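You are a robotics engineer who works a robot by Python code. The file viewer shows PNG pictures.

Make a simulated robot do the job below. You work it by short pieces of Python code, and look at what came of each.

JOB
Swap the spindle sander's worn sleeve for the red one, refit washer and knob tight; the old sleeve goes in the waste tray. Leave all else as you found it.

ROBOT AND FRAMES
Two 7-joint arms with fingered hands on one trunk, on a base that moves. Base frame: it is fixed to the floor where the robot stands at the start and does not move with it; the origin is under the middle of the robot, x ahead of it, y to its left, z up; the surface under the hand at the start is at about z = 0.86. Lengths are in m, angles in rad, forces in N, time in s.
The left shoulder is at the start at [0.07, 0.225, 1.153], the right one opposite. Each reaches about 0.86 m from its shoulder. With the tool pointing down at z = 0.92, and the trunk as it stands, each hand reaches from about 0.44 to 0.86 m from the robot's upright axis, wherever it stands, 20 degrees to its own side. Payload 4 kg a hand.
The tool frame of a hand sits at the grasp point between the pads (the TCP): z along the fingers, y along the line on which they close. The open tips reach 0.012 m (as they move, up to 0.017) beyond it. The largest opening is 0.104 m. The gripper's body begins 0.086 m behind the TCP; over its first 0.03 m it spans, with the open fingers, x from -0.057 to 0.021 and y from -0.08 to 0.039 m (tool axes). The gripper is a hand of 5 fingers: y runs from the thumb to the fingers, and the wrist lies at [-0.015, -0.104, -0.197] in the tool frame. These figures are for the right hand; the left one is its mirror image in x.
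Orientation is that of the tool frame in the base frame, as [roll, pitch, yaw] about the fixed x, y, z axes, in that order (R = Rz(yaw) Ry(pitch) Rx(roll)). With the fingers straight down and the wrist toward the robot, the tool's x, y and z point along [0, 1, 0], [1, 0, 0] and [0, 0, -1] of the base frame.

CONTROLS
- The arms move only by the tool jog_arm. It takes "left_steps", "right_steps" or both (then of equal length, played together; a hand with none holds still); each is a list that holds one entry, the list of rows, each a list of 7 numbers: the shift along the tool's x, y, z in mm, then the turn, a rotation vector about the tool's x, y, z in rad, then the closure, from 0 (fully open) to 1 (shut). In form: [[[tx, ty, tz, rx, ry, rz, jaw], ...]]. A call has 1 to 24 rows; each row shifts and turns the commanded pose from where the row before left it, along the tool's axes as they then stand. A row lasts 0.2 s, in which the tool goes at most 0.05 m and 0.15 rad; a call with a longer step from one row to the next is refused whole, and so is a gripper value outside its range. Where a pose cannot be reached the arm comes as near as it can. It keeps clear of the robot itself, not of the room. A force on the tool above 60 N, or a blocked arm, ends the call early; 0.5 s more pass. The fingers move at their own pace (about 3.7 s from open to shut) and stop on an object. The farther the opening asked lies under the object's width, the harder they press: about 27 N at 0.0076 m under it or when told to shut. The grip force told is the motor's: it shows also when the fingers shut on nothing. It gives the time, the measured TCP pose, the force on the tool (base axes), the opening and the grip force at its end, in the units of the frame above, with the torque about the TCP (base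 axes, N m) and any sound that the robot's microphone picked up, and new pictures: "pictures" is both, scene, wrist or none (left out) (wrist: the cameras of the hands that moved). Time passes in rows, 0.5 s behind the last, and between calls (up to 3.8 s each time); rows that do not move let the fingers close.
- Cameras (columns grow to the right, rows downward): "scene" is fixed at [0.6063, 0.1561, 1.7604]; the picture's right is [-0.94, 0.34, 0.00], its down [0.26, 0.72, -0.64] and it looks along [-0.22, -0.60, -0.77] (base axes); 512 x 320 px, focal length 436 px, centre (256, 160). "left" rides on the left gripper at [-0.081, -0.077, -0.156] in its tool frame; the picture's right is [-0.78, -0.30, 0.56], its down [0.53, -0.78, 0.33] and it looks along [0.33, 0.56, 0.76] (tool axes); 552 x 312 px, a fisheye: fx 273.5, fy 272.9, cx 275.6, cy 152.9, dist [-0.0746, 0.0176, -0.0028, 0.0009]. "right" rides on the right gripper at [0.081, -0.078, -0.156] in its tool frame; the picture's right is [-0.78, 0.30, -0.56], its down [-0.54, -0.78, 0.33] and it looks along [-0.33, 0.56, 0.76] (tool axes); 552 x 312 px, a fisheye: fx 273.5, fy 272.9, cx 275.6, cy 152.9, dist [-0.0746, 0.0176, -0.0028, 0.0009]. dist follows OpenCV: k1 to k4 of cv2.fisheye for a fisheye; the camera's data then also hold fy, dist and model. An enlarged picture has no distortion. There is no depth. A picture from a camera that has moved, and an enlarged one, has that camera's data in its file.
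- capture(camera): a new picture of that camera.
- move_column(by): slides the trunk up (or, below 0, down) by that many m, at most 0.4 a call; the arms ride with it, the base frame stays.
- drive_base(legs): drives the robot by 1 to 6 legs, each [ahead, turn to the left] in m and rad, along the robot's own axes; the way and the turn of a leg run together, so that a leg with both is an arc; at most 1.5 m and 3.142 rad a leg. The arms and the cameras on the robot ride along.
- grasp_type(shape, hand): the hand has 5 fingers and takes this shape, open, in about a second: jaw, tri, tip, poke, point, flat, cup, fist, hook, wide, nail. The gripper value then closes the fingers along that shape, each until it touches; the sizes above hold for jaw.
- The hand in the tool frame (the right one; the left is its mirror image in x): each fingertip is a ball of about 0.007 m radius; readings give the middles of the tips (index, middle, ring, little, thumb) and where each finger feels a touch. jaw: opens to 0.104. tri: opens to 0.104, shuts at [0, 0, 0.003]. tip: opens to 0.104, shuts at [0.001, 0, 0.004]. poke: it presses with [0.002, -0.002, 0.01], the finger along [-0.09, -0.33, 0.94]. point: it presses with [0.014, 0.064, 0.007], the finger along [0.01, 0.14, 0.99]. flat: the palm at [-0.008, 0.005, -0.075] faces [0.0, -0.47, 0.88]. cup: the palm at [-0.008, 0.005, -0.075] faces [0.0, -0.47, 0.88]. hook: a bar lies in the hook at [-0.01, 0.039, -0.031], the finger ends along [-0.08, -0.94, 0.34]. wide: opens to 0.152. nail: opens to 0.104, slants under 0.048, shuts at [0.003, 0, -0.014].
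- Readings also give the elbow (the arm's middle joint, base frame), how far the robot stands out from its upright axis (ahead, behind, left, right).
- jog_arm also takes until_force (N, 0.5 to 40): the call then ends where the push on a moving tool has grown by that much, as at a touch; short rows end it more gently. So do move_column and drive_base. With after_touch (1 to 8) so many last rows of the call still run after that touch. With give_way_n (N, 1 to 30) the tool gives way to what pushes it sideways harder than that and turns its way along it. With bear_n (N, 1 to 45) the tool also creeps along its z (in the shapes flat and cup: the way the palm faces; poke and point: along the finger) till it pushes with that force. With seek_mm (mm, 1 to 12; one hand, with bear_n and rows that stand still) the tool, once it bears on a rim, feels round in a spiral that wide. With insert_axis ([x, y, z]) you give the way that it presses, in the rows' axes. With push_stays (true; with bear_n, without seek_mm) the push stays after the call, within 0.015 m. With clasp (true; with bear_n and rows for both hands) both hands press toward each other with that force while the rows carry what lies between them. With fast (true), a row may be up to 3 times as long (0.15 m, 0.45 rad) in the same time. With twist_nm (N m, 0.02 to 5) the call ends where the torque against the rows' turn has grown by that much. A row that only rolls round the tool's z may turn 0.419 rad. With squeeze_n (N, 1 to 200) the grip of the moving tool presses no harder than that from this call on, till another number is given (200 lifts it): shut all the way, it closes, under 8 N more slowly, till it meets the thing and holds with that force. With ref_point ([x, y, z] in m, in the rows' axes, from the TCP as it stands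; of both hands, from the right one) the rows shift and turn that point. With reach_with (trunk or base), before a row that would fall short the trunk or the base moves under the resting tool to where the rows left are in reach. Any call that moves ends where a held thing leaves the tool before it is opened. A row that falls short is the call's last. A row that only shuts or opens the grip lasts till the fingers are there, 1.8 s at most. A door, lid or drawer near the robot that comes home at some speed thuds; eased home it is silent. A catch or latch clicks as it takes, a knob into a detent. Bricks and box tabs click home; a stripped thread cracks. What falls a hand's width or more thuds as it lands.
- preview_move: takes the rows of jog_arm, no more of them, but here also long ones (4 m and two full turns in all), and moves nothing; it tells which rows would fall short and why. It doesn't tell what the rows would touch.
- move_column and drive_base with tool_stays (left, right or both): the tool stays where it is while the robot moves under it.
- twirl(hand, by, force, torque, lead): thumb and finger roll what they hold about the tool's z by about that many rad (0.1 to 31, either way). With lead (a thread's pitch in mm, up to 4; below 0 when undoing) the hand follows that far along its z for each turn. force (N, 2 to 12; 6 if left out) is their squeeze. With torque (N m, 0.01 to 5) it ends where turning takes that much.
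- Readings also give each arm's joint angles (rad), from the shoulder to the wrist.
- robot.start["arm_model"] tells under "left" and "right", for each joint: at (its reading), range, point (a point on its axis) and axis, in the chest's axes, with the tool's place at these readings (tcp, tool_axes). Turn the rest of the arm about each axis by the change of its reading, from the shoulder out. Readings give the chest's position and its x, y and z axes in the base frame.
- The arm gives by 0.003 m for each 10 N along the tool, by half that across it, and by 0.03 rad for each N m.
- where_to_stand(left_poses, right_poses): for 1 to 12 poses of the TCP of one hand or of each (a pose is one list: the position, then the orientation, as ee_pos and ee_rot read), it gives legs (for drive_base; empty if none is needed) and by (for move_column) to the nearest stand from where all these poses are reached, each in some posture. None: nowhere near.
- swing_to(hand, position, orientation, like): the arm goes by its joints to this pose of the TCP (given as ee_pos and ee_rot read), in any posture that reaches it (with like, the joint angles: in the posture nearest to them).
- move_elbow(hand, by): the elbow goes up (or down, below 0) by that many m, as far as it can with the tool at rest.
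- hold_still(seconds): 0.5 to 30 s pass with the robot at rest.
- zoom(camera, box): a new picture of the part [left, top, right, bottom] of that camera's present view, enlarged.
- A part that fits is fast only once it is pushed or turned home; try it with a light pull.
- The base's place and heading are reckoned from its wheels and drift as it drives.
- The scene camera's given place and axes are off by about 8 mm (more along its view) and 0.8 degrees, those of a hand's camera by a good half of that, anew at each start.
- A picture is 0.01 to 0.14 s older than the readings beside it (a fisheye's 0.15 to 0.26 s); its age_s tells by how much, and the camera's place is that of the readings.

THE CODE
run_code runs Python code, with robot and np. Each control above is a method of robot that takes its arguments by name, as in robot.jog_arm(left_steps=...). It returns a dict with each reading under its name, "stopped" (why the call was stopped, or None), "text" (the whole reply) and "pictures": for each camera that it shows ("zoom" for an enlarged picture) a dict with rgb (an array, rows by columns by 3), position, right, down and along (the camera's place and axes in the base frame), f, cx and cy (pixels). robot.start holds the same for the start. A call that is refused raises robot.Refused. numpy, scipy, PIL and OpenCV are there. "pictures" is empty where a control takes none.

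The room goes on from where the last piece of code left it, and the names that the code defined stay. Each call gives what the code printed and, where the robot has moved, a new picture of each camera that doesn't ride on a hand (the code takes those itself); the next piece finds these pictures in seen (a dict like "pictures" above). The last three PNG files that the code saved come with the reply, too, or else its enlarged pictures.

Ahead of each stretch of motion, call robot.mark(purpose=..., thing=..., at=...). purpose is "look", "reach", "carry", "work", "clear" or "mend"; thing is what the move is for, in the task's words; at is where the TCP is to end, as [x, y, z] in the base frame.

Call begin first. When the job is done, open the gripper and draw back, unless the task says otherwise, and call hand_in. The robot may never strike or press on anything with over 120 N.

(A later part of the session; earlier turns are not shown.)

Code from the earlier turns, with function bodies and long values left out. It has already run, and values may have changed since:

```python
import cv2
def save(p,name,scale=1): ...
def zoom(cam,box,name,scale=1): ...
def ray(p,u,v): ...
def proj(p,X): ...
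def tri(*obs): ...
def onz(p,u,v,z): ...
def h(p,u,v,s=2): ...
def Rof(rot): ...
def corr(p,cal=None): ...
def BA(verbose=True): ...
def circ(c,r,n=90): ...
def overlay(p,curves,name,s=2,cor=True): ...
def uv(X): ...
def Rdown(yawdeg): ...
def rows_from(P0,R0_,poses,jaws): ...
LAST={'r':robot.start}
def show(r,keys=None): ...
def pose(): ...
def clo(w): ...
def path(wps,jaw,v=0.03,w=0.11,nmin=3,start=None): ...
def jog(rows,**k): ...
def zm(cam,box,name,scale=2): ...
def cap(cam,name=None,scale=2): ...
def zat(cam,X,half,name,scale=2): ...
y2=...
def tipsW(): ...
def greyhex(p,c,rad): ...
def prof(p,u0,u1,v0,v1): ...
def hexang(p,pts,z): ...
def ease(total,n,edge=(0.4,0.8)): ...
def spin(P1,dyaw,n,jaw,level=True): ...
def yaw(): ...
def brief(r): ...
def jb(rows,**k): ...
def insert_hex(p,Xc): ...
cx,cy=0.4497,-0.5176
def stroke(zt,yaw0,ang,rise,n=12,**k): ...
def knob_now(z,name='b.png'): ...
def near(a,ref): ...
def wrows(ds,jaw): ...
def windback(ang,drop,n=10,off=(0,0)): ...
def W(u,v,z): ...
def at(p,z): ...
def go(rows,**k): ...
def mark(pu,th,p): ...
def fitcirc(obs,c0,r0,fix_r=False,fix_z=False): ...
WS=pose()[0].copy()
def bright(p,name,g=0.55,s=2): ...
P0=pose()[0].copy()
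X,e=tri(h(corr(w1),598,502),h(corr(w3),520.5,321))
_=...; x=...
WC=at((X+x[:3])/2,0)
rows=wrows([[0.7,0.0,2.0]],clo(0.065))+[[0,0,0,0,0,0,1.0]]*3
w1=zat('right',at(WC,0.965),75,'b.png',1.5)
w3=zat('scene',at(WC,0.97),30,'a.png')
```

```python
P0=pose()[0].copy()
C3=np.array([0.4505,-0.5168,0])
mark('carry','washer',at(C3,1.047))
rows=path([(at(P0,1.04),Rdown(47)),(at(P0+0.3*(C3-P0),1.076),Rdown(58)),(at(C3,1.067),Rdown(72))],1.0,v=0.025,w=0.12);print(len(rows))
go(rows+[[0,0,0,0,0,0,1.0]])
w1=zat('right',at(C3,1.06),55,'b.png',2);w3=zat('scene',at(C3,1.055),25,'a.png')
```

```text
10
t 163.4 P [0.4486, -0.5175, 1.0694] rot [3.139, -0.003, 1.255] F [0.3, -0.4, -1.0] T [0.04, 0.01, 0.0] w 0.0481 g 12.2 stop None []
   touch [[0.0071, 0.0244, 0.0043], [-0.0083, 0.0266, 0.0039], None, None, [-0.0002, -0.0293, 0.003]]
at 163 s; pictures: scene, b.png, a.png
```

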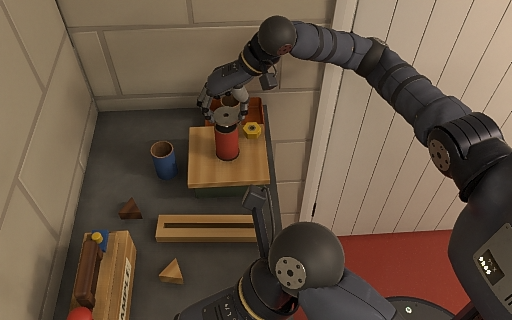

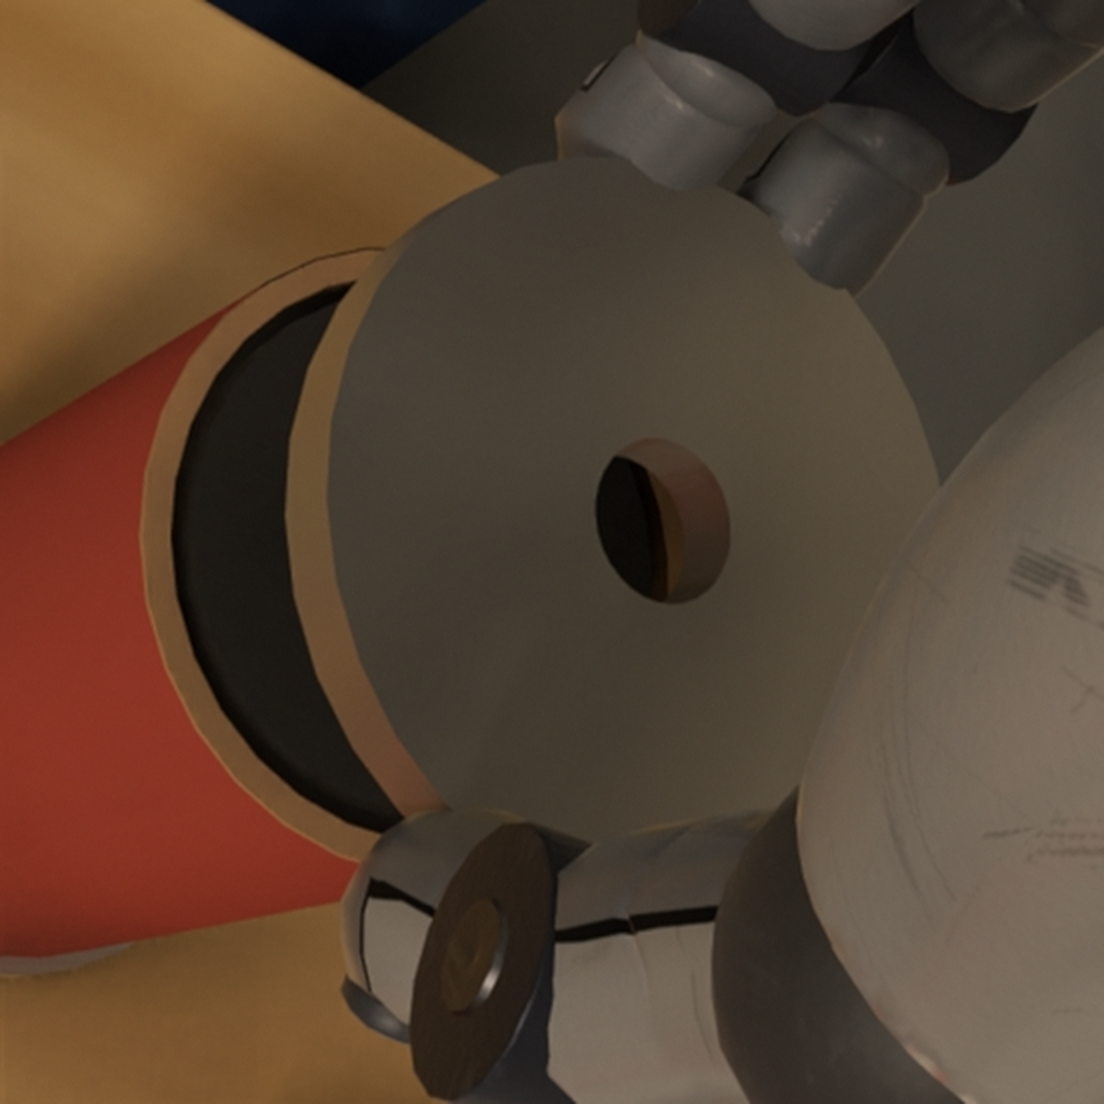

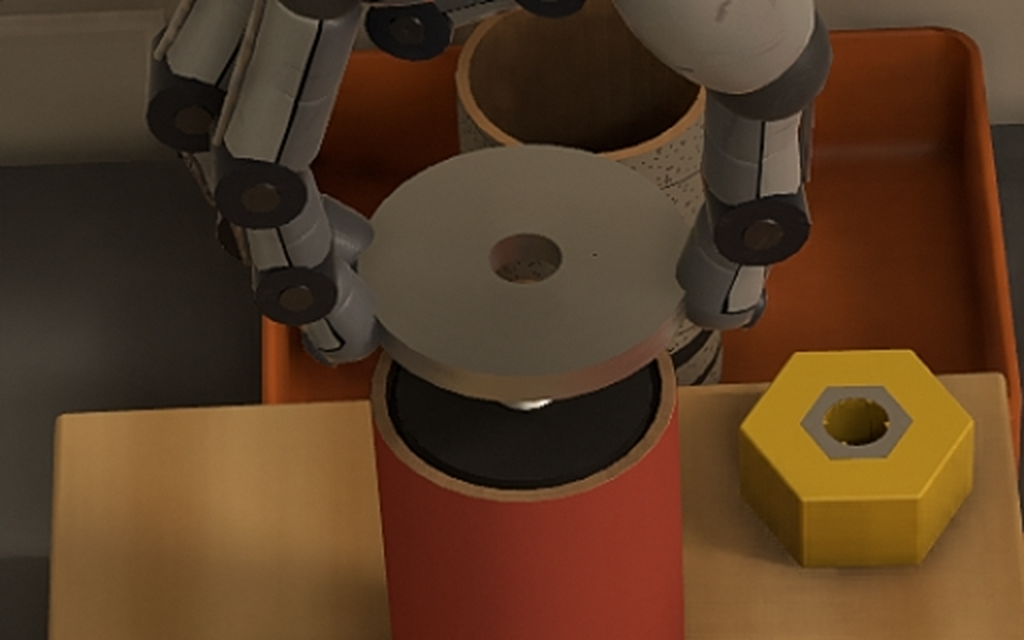

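```python
print('hole',tri(h(corr(w1),663,520.5),h(corr(w3),525.5,258)))
zw=pose()[0][2]-0.0014
hs=onz(corr(w3),*h(w3,525.5,258)[1:],zw);hr=onz(corr(w1),*h(w1,663,520.5)[1:],zw)
axs=onz(corr(y2),*h(y2,517,330)[1:],1.0655)
ss=fitcirc([(w3,[(371,400),(677,398),(525,502),(420,475),(630,473)],2)],at(C3,1.041),0.0266,fix_z=True,fix_r=True)
sr=fitcirc([(w1,[(139,535),(165,400),(240,302),(370,247),(165,668),(240,785),(355,860)],2)],at(C3,1.041),0.0266,fix_z=True,fix_r=True)
print(hs,hr,axs,ss,sr)
print('scene: hole-axis',(hs-axs)[:2]*1000,'right:',((hr[:2]-sr[0][:2])+(ss[0][:2]-axs[:2]))*1000)
```

```text
hole (array([ 0.4486, -0.5184,  1.0707]), [0.0004, 0.0004])
[ 0.4478 -0.5206  1.068 ] [ 0.4497 -0.5207  1.068 ] [ 0.45   -0.5176  1.0655] (array([ 0.4508, -0.5146,  1.041 ,  0.0266]), 0.36) (array([ 0.4519, -0.5156,  1.041 ,  0.0266]), 0.05)
scene: hole-axis [-2.2044 -3.0137] right: [-1.4261 -2.1331]
at 163 s; pictures: none, as the robot has not moved
```

```python
HOFF=np.array([-0.0018,-0.0022,0])-at(pose()[0],0)   # hole minus stud = TCP + HOFF
jb(wrows([[0.3,0.8,-2],[0.2,0.7,-2.5],[0,0,0]],1.0))
print((pose()[0]+HOFF)[:2]*1000)
w1=zat('right',at(C3,1.06),55,'b.png',2);w3=zat('scene',at(C3,1.055),25,'a.png')
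```

```text
t 164.1 P [0.4478, -0.515, 1.0639] rot [3.137, -0.003, 1.255] F [-0.1, -0.7, 0.9] T [0.02, 0.0, -0.02] w 0.0481 g 12.1 stop None []
   touch [[0.0071, 0.0255, 0.0039], [-0.0082, 0.0273, 0.0041], None, None, [-0.0007, -0.0286, 0.0031]]
[-2.6  0.3]
at 164 s; pictures: scene, b.png, a.png
```

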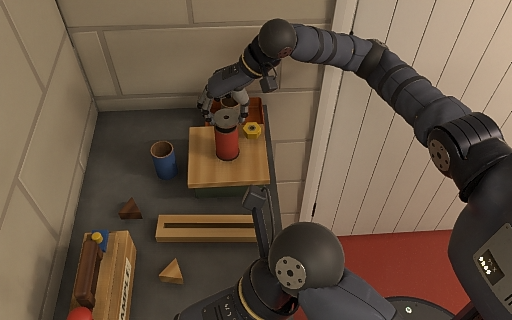

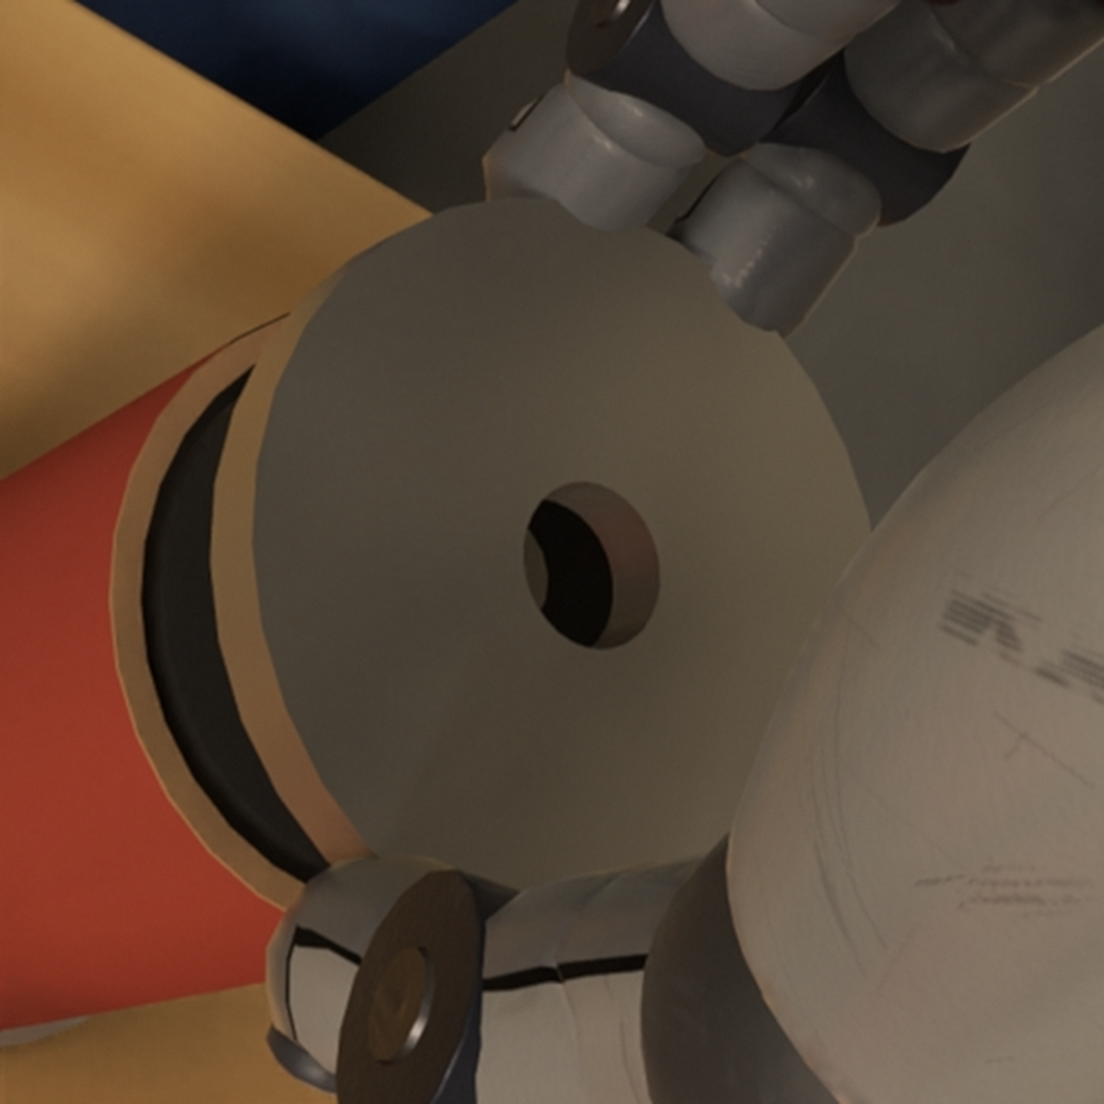

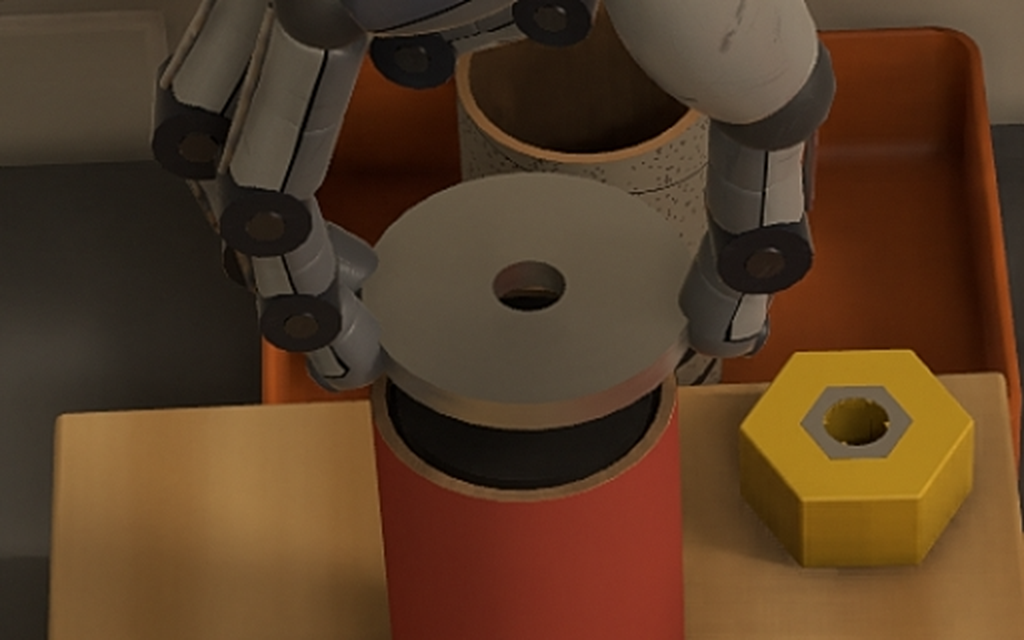

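```python
X,e=tri(h(corr(w1),592,565),h(corr(w3),529.5,285.5));print(X,e,(X-axs)[:2]*1000)
r=jb(wrows([[1.5,0.1,-0.8],[0.7,0.1,-1.2]]+[[0,0,-1.5]]*5+[[0,0,-2]]*8,1.0),until_force=2.5)
w1=zat('right',at(C3,1.05),55,'b.png',1.5);w3=zat('scene',at(C3,1.055),25,'a.png')
```

```text
[ 0.4477 -0.5185  1.0628] [0.0003, 0.0003] [-2.2825 -0.8834]
t 167.3 P [0.4516, -0.5139, 1.044] rot [3.137, -0.003, 1.255] F [-0.9, -0.1, 0.9] T [-0.02, -0.02, 0.01] w 0.0481 g 12.4 stop stopped in row 14 (right hand): the force on the tool changed by as much as was asked; the commanded pose now lies on the row's line, as far along as the tool got ["stopped in row 14 (right hand): the force on the tool changed by as much as was asked; the commanded pose now lies on the row's line, as far along as the tool got"]
   touch [[0.0067, 0.0246, 0.004], [-0.0076, 0.027, 0.0048], None, None, [-0.0016, -0.0294, 0.0028]]
at 167 s; pictures: scene, b.png, a.png
```

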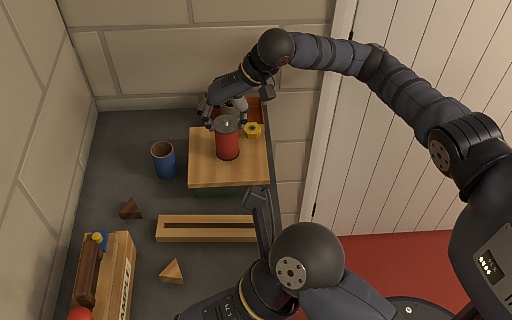

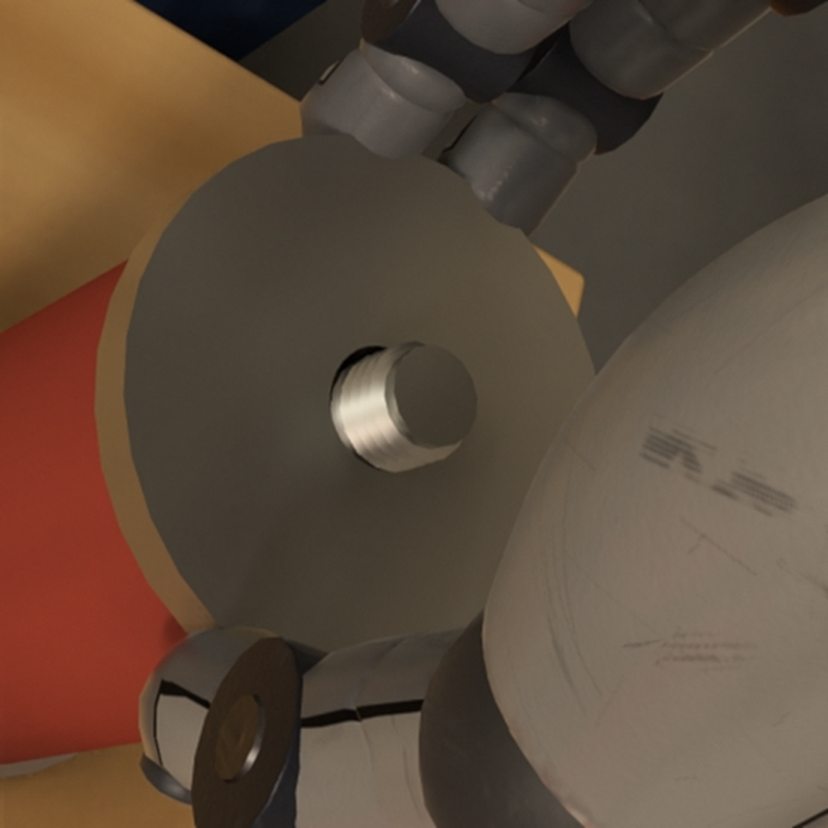

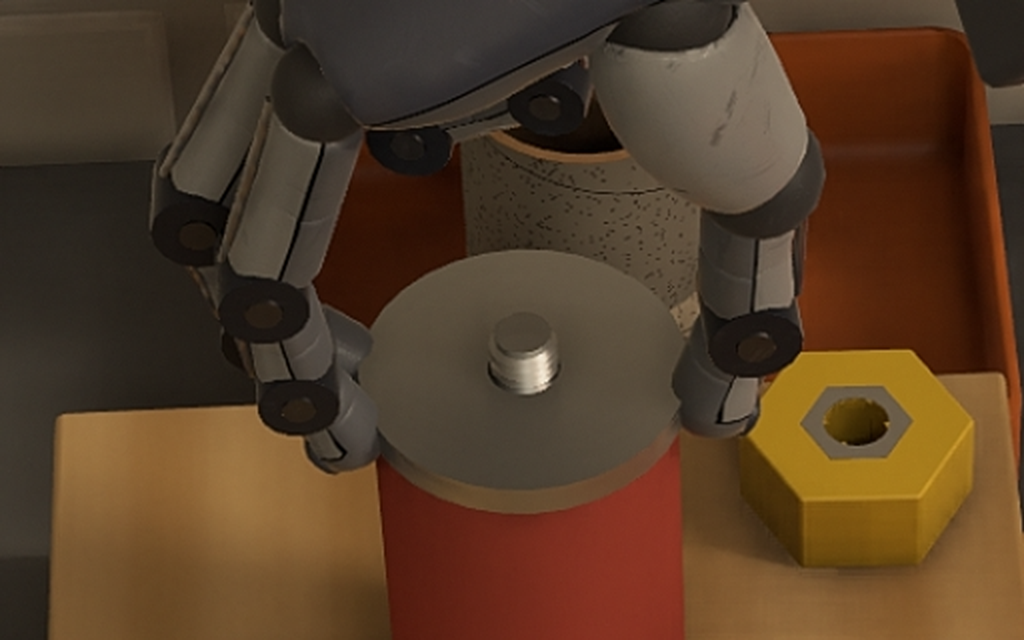

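```python
P0=pose()[0].copy()
KS=np.array([0.3742,-0.5572,0])
mark('reach','knob',at(KS,0.958))
rows=[[0,0,0,0,0,0,clo(0.074)]]+path([(at(P0,1.068),Rdown(69)),(at((KS+P0)/2,1.077),Rdown(58)),(at(KS,1.052),Rdown(48)),(at(KS,0.988),Rdown(45))],lambda x:clo(0.074) if x<0.35 else clo(0.06),v=0.03,w=0.12);print(len(rows))
go(rows)
w1=zat('right',at(KS,0.96),70,'b.png',1.5);w3=zat('scene',at(KS,0.97),30,'a.png')
print(insert_hex(w1,at(KS,0.9655)),insert_hex(w3,at(KS,0.9655)))
```

```text
10
t 170.6 P [0.3741, -0.558, 0.9889] rot [-3.141, 0.002, 0.789] F [0.2, 0.8, -0.1] T [0.02, 0.01, 0.02] w 0.0603 g 0.1 stop None []
(array([ 0.375 , -0.5547,  0.9655]), np.float64(-16.580230555415604), np.float64(0.010685353959272495)) (array([ 0.3747, -0.5568,  0.9655]), np.float64(-15.88025217550204), np.float64(0.0106137921839595))
at 171 s; pictures: scene, b.png, a.png
```

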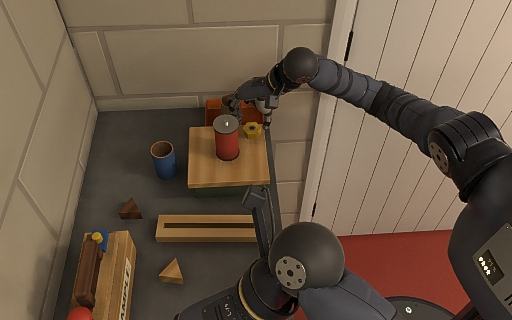

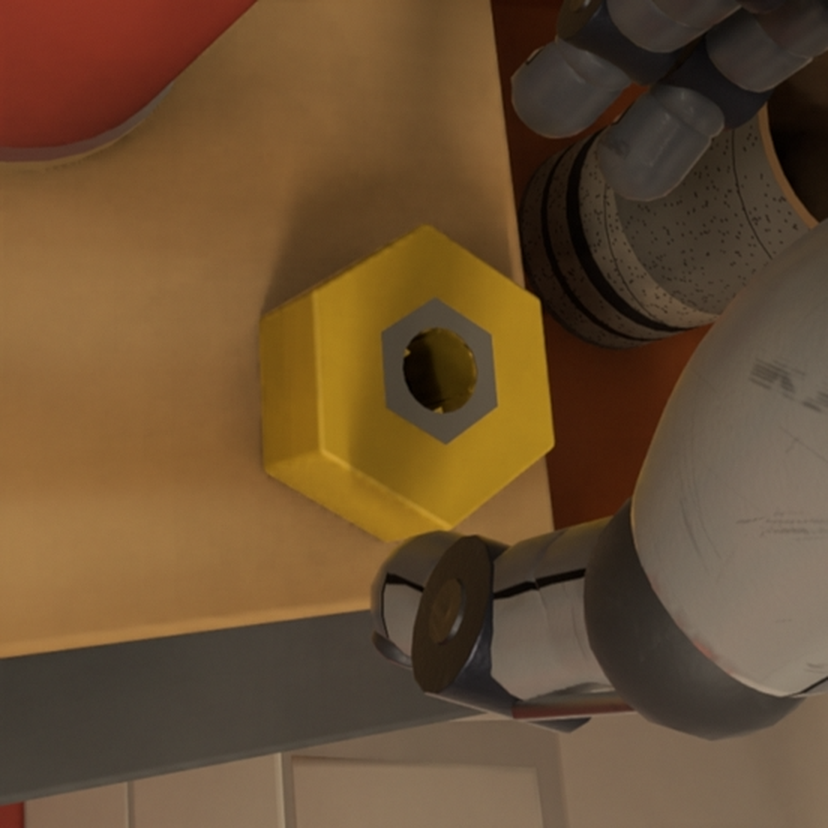

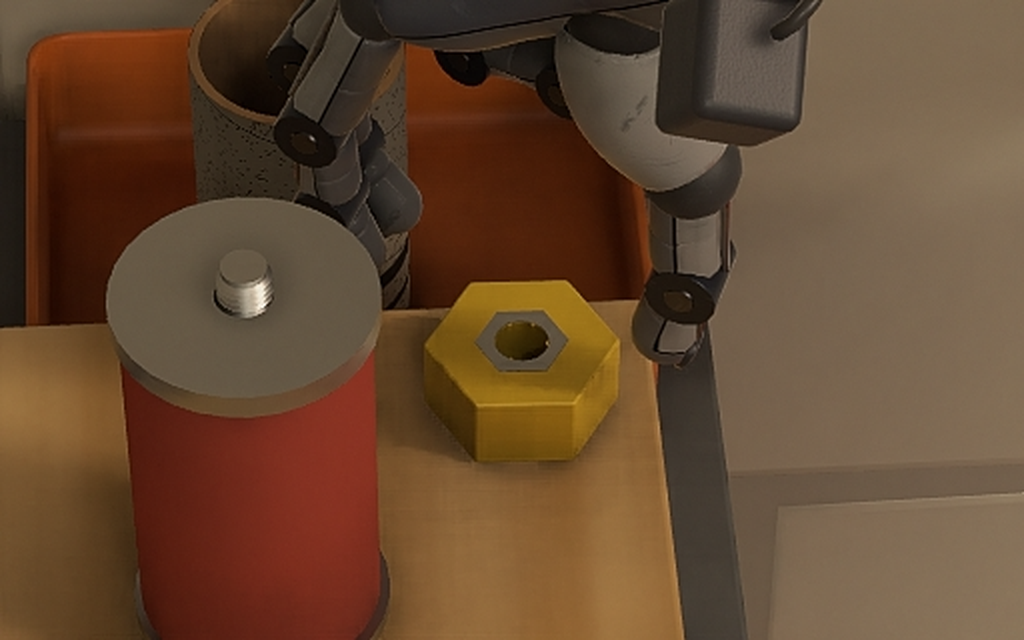

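```python
KS=np.array([0.3752,-0.556,0])
go(path([(at(KS,0.9592),Rdown(43.7))],clo(0.052),v=0.012))
show(robot.jog_arm(right_steps=[[[0,0,0,0,0,0,1.0]]*3],squeeze_n=20))
w1=zat('right',at(KS,0.955),70,'b.png',1.5);print(insert_hex(w1,at(KS,0.9645)))
```

```text
t 171.7 P [0.3753, -0.5577, 0.9604] rot [-3.141, 0.001, 0.765] F [0.3, 0.0, 0.4] T [-0.02, 0.02, 0.03] w 0.0511 g 0.1 stop None []
t: 173.6
right_ee_pos: [0.3754, -0.5579, 0.9606]
right_ee_rot: [3.141, 0.001, 0.765]
right_wrist_force: [0.0, 0.4, 0.4]
right_mean force: [0.29, -0.08, -0.05]
right_ft_torque: [-0.03, -0.01, 0.01]
right_gripper_width: 0.0334
right_finger_force: 19.7
right_shape: tri
right_fingertips: [[0.0094, 0.0237, 0.004], [-0.0093, 0.0239, 0.003], [-0.0254, -0.0064, -0.0627], [-0.0368, -0.0065, -0.0675], [-0.0003, -0.0253, 0.0032]]
right_touch: [[0.0095, 0.0201, 0.0041], [-0.0093, 0.0196, 0.0041], -, -, [-0.0001, -0.02, 0.0032]]
right_joint angles: [-0.297, 0.993, 0.777, 2.124, 0.73, -1.744, 0.74]
right_elbow: [0.0352, -0.5097, 0.9831]
right joints allow a turn about the tool's z of: [2.793, -2.269]
chest position: [0.0002, -0.0011, 1.1492]
(array([ 0.3744, -0.559 ,  0.9645]), np.float64(-15.292562400464845), np.float64(0.01100197293381975))
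at 174 s; pictures: scene, b.png
```

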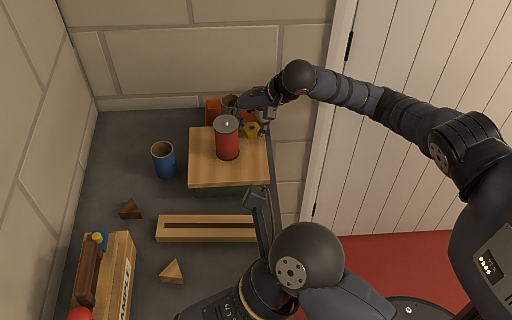

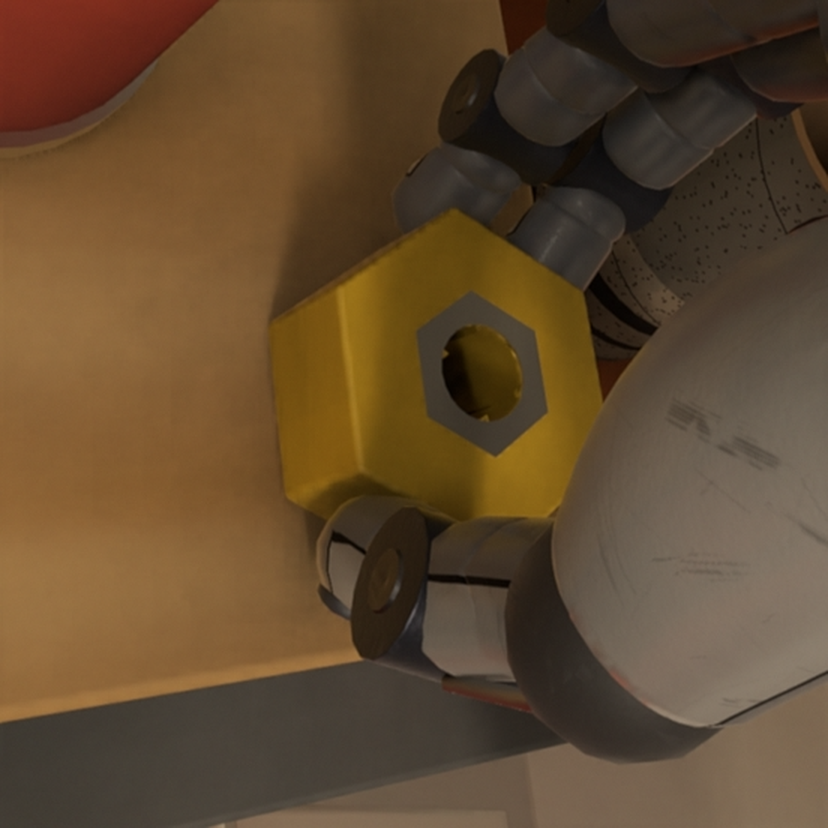

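```python
P0=pose()[0].copy()
C4=np.array([0.4502,-0.5168,0])
mark('carry','knob',at(C4,1.069))
rows=path([(at(P0,1.05),Rdown(58)),(at(P0+0.35*(C4-P0),1.084),Rdown(88)),(at(C4,1.076),Rdown(125))],1.0,v=0.028,w=0.125);print(len(rows))
print(robot.preview_move(right_steps=[rows+[[0,0,1,0,0,0.5,1]]*6])['text'])
go(rows+[[0,0,0,0,0,0,1.0]])
print(LAST['r']['right_joint angles'],LAST['r']['right_elbow'],LAST['r'].get("right joints allow a turn about the tool's z of"))
w1=zat('right',at(C4,1.06),60,'b.png',2);w3=zat('scene',at(C4,1.06),25,'a.png')
print(insert_hex(w1,pose()[0]+[0,0,0.0045]))
```

```text
16
every row is in reach
right fingertips at the last pose, as now bent (base frame): [[0.439, -0.539, 1.066], [0.427, -0.526, 1.067], [0.438, -0.493, 1.133], [0.431, -0.485, 1.138], [0.469, -0.499, 1.067]]
t 177.2 P [0.4494, -0.5166, 1.0757] rot [-3.138, -0.002, 2.176] F [-0.5, 0.3, 0.1] T [-0.01, -0.01, 0.02] w 0.0334 g 19.9 stop None []
   touch [[0.0096, 0.0201, 0.004], [-0.0094, 0.0209, 0.0031], None, None, [0.0002, -0.0205, 0.0035]]
[-0.079, 1.553, 0.482, 1.538, 1.913, -1.447, -0.595] [0.0904, -0.5578, 1.153] [4.014, -1.92]
(array([ 0.4513, -0.5178,  1.0802]), np.float64(5.494974427210757), np.float64(0.010990071715619953))
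at 177 s; pictures: scene, b.png, a.png
```

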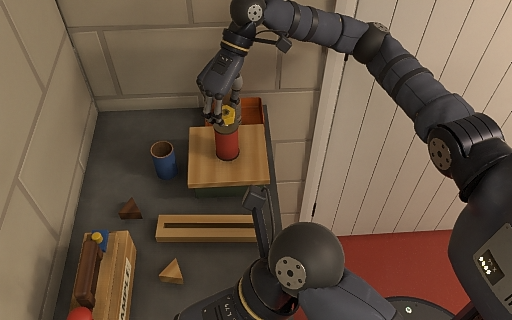

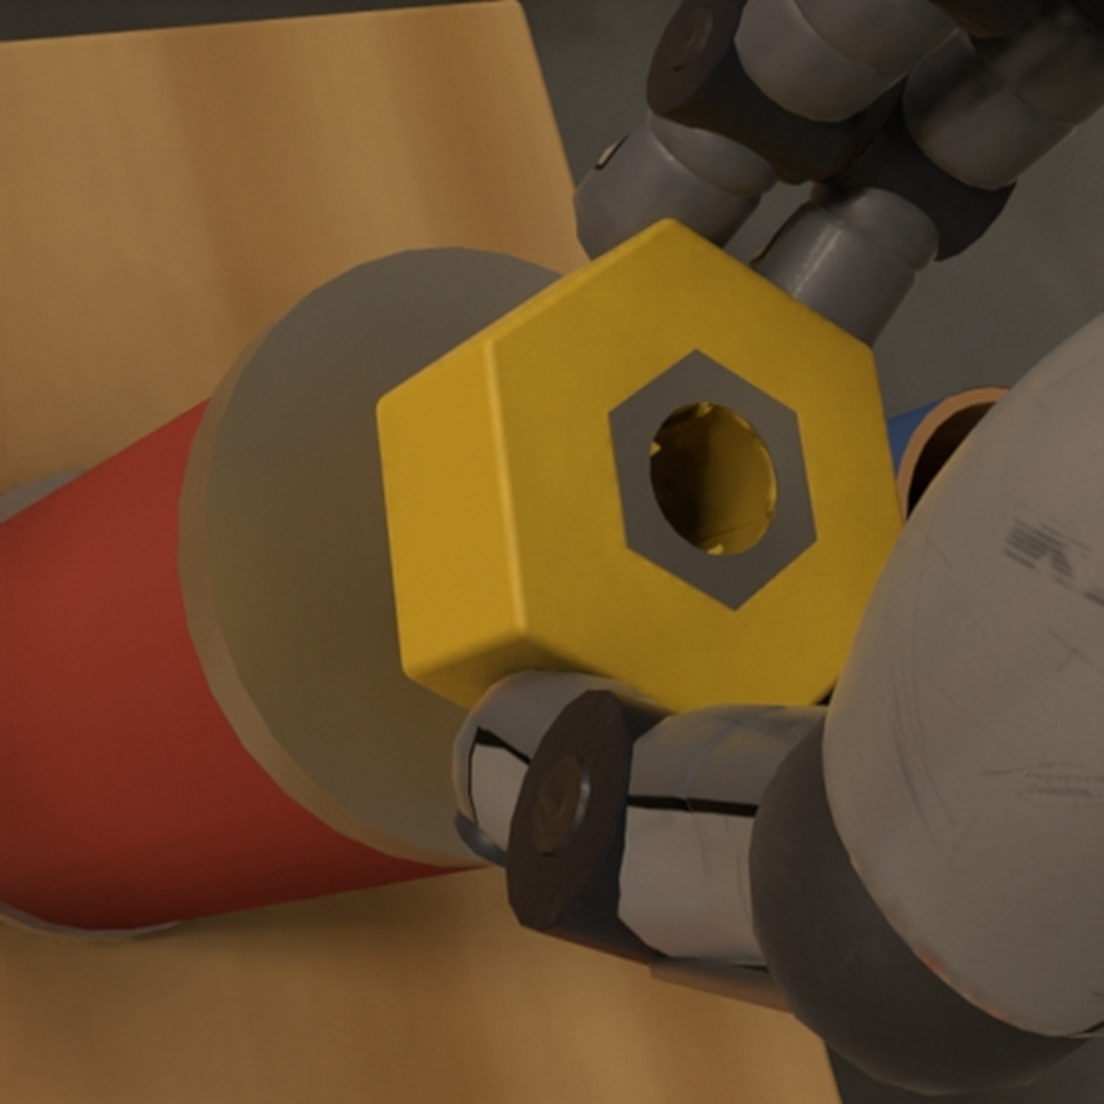

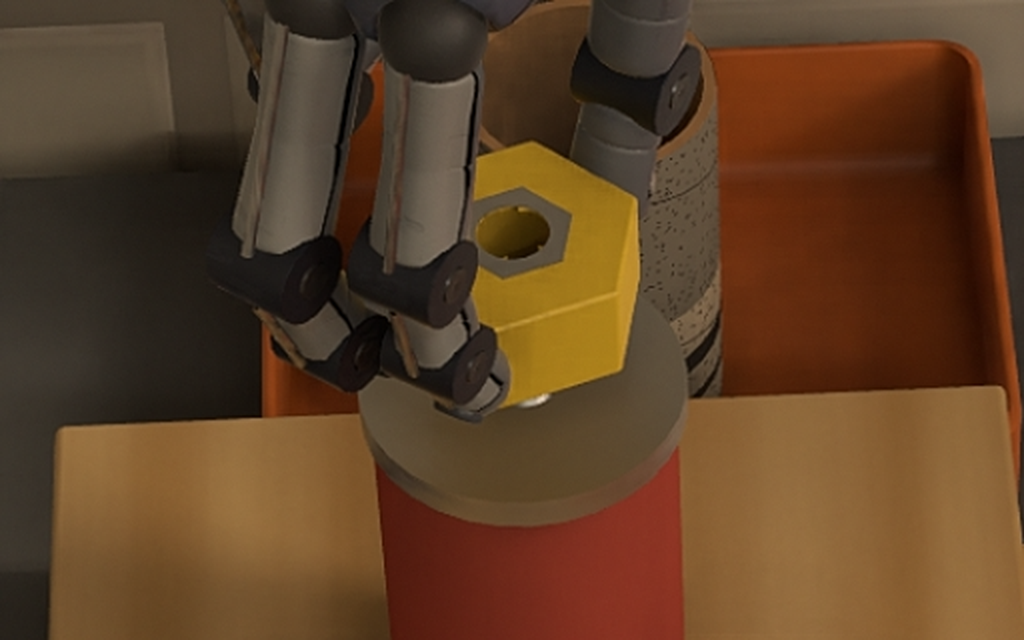

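```python
X,e=tri(h(corr(w1),713.5,478),h(corr(w3),513,232));print(X,e,(X-axs)*1000,X-pose()[0])
wa=fitcirc([(w1,[(440,247),(207,520),(222,420),(275,325),(225,640),(285,755),(385,830),(545,265)],2)],at(C4,1.0455),0.029,fix_z=True);print(wa)
print(fitcirc([(w1,[(440,247),(207,520),(222,420),(275,325),(225,640),(285,755),(385,830),(545,265)],2),(w3,[(358,390),(689,390),(525,503),(420,478),(630,475)],2)],at(C4,1.0455),0.029))
print('knob bottom corners',[onz(corr(w1),u/2,v/2,X[2]-0.0197)[:2]-onz(corr(w1),a/2,b/2,X[2]-0.0005)[:2] for (u,v),(a,b) in [((377,404),(490,343)),((404,672),(522,631))]])
```

```text
[ 0.4504 -0.5176  1.0811] [0.0001, 0.0001] [ 0.3868 -0.0591 15.5967] [ 0.001  -0.001   0.0054]
(array([ 0.4507, -0.516 ,  1.0455,  0.0289]), 0.12)
(array([ 0.4506, -0.5159,  1.0456,  0.0289]), 0.25)
knob bottom corners [array([-0.0004, -0.0003]), array([-0.0002, -0.0003])]
at 177 s; pictures: none, as the robot has not moved
```

```python
r=jb(wrows([[0,0.6,-1.5]]+[[0,0,-1.5]]*9,1.0),until_force=3)
w1=zat('right',at(C4,1.06),60,'b.png',2);w3=zat('scene',at(C4,1.06),25,'a.png')
print(insert_hex(w1,pose()[0]+[0,0,0.0054]))
```

```text
t 179.2 P [0.4488, -0.516, 1.067] rot [-3.141, -0.001, 2.183] F [-1.7, -2.0, -0.3] T [0.03, -0.06, -0.03] w 0.0328 g 20.4 stop stopped in row 8 (right hand): the force on the tool changed by as much as was asked; the commanded pose now lies on the row's line, as far along as the tool got ["stopped in row 8 (right hand): the force on the tool changed by as much as was asked; the commanded pose now lies on the row's line, as far along as the tool got"]
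   touch [[0.0089, 0.018, 0.004], [-0.0095, 0.0187, 0.0037], None, None, [0.0007, -0.02, 0.0033]]
(array([ 0.4505, -0.5163,  1.0724]), np.float64(5.687303990035838), np.float64(0.010976053761297906))
at 179 s; pictures: scene, b.png, a.png
```

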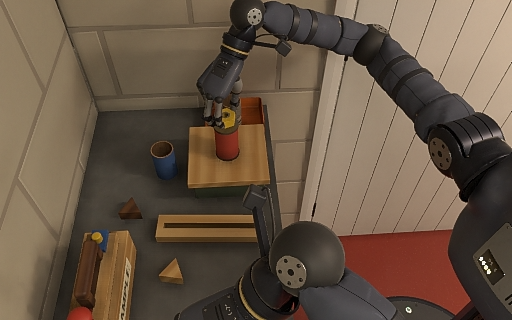

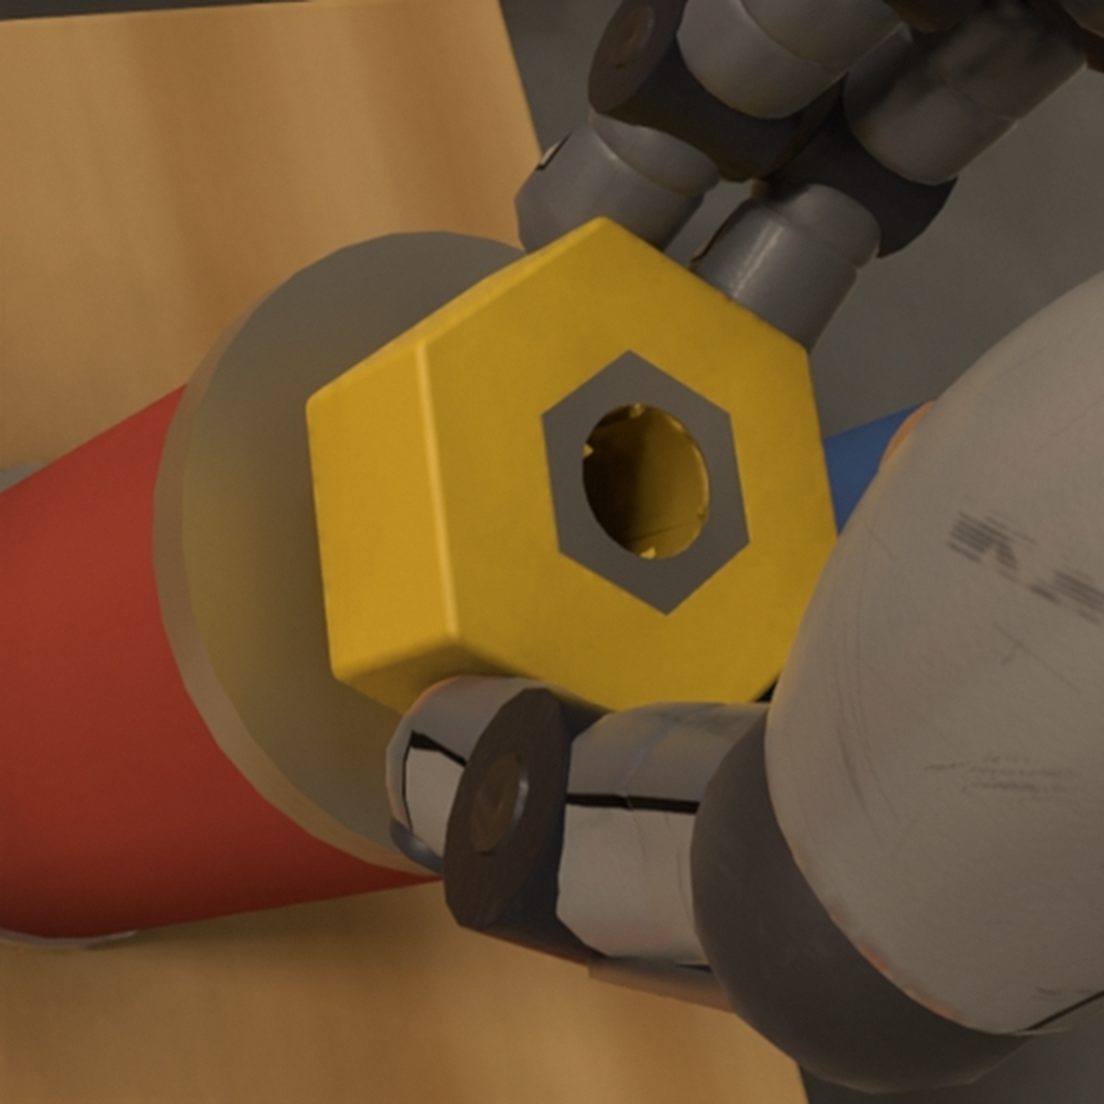

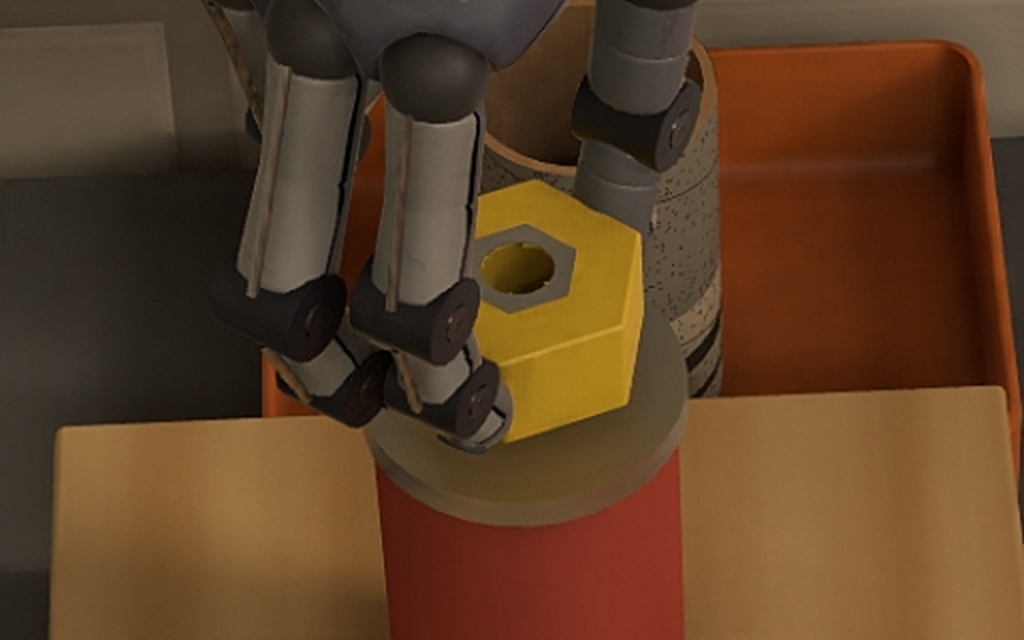

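```python
def knob_h(p,u,v):
    o,d=ray(corr(p),*h(p,u,v)[1:]);t_=((axs[:2]-o[:2])@d[:2])/(d[:2]@d[:2]);return round(((o+t_*d)[2]-axs[2])*1000,2)
print(knob_h(w3,517,268))
mark('work','knob',at(C4,1.060))
rows=wrows([[-0.4,-0.6,-1.5]],1.0)+[[0,0,0,0,0,0,1.0]]+[[0,0,float(0.83*a),0,0,float(np.radians(170)*a),1.0] for a in ease(1,14)]+[[0,0,0,0,0,0,1.0]]*2
print(robot.preview_move(right_steps=[rows])['text'][:40])
jb(rows,bear_n=4,twist_nm=0.3)
print(LAST['r']['right_joint angles'],LAST['r']['right_elbow'])
w1=zat('right',at(C4,1.06),60,'b.png',1.5);w3=zat('scene',at(C4,1.06),25,'a.png')
print(insert_hex(w1,pose()[0]+[0,0,0.0054]))
```

```text
6.75
every row is in reach
right fingertips a
t 183.0 P [0.4492, -0.5174, 1.0654] rot [3.14, 0.0, -0.788] F [-1.0, -3.32, 3.42] T [-0.1, 0.07, 0.04] w 0.0329 g 19.7 stop None []
   touch [[0.0088, 0.0201, 0.004], [-0.008, 0.0196, 0.0035], None, None, [0.0009, -0.0197, 0.0022]]
[-0.651, 2.218, 0.517, 1.47, 1.747, -1.953, 2.539] [0.2076, -0.4823, 1.3067]
(array([ 0.449 , -0.5166,  1.0708]), np.float64(15.488899527727783), np.float64(0.011090477958508274))
at 183 s; pictures: scene, b.png, a.png
```

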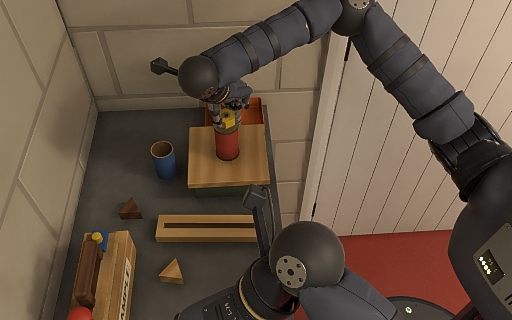

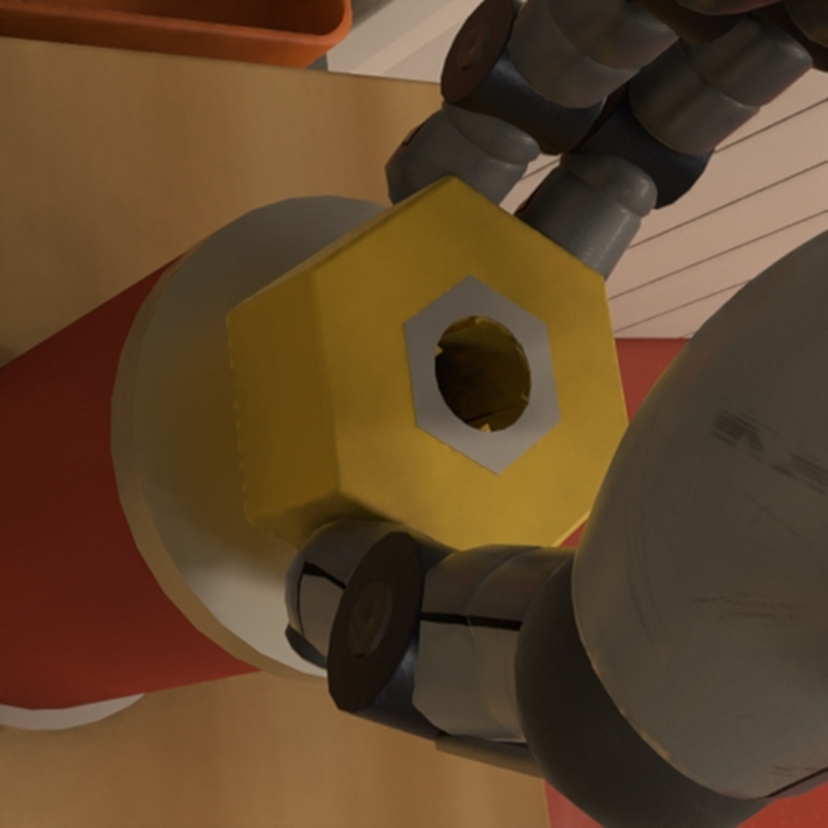

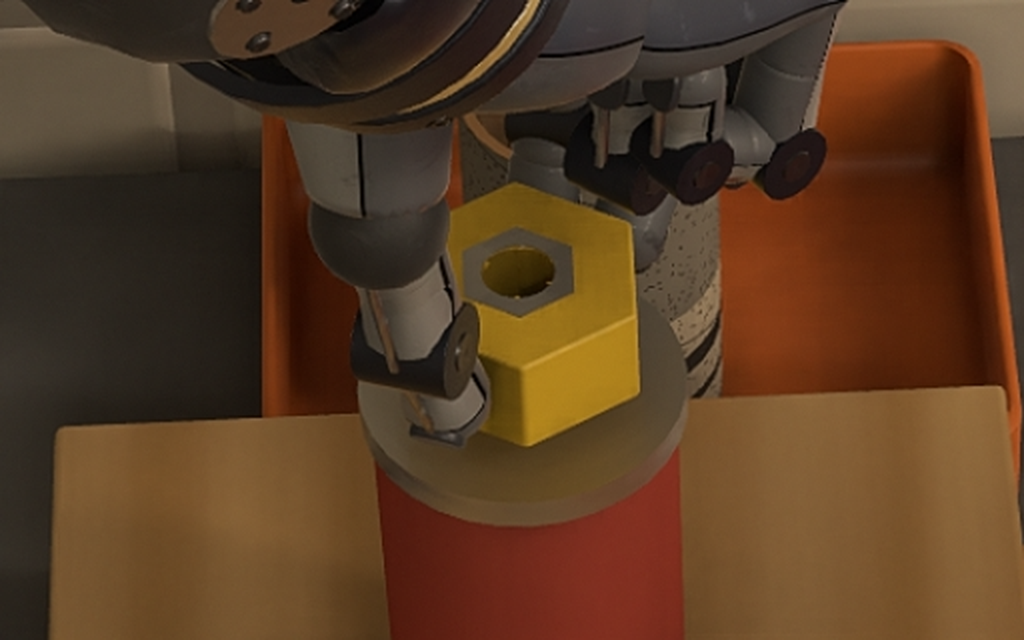

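```python
def tstroke(zt,yaw0,ang,n=12,tw=0.3):
    P0,R0_=pose()
    rows=rows_from(P0,R0_,[(np.array([cx,cy,zt]),Rdown(yaw0))],[clo(0.048)])
    rows+=[[0,0,0,0,0,0,1.0]]
    rows+=[[0,0,float(1.75*ang/2/np.pi*a),0,0,float(ang*a),1.0] for a in ease(1,n)]
    pv=robot.preview_move(right_steps=[rows]);assert 'every row is in reach' in pv['text'],pv['text']
    return jb(rows,twist_nm=tw,squeeze_n=200)
def hole_h(name='a.png'):
    p=zat('scene',at(C4,1.06),25,name)
    T=HT;res=cv2.matchTemplate(p['rgb'][105:175,235:285],T,cv2.TM_CCOEFF_NORMED);_,m,_,(i,j)=cv2.minMaxLoc(res)
    if 0<j<res.shape[0]-1: j=j+0.5*(res[j-1,i]-res[j+1,i])/(res[j-1,i]-2*res[j,i]+res[j+1,i])
    return knob_h(p,518+2*(235+i-240),272+2*(105+j-117)),round(m,2)
HT=w3['rgb'][117:155,240:280].copy()
print(hole_h())
cx,cy=0.4497,-0.5172
hk=5.8
for i in range(3):
    windback(-np.pi,0.0,n=11)
    zt=1.0592+hk/1000
    c_,a_,_=knob_now(1.0655+hk/1000,'b.png')
    assert np.hypot(c_[0]-cx,c_[1]-cy)<0.004
    y0=near(a_,yaw())
    r=tstroke(zt,y0,np.radians(y0+45))
    hk-=0.875;print(i,hk,hole_h())
    if r['stopped']: break
```

```text
(np.float64(5.76), 1.0)
t 187.8 P [0.4493, -0.5168, 1.0664] rot [3.14, -0.001, 2.357] F [0.0, 0.2, 0.5] T [0.03, -0.01, -0.02] w 0.0581 g 0.0 stop None []
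   knob (array([ 0.4508, -0.5158,  1.0713]), np.float64(15.10444981166173), np.float64(0.010849077144107313))
t 192.0 P [0.4478, -0.5164, 1.0632] rot [3.137, -0.007, -0.789] F [-7.2, -2.4, 4.3] T [-0.01, -0.01, 0.01] w 0.0314 g 26.8 stop None []
   touch [[0.0085, 0.0193, 0.0041], [-0.0082, 0.0208, 0.0035], None, None, [0.0011, -0.0197, 0.003]]
0 4.925 (np.float64(4.82), 0.98)
t 196.4 P [0.4508, -0.5173, 1.0618] rot [-3.137, -0.002, 2.359] F [-0.3, 0.0, 0.0] T [0.01, 0.0, 0.0] w 0.0579 g 0.1 stop None []
   knob (array([ 0.4503, -0.5177,  1.0704]), np.float64(14.637564240765201), np.float64(0.010837718337544))
t 200.6 P [0.4484, -0.5179, 1.0617] rot [3.135, -0.006, -0.79] F [0.3, -4.6, 0.0] T [0.01, 0.01, 0.05] w 0.0304 g 27.2 stop None []
   touch [[0.0098, 0.0189, 0.0042], [-0.01, 0.0204, 0.0041], None, None, [0.0, -0.02, 0.0032]]
1 4.05 (np.float64(3.95), 0.97)
t 204.7 P [0.4492, -0.516, 1.0658] rot [3.14, 0.004, 2.353] F [0.2, -0.4, -0.3] T [-0.02, -0.02, 0.01] w 0.0581 g 0.0 stop None []
   knob (array([ 0.4515, -0.5156,  1.0696]), np.float64(15.224906379405946), np.float64(0.010914866171711954))
t 208.8 P [0.4478, -0.5167, 1.0606] rot [3.141, 0.005, -0.788] F [-1.3, -0.8, 1.2] T [0.03, -0.06, 0.04] w 0.031 g 27.0 stop None []
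   touch [[0.0082, 0.0201, 0.0047], [-0.0087, 0.0195, 0.0042], None, None, [-0.0001, -0.0201, 0.0031]]
2 3.175 (np.float64(3.03), 0.96)
at 209 s; pictures: scene, b.png, a.png
```

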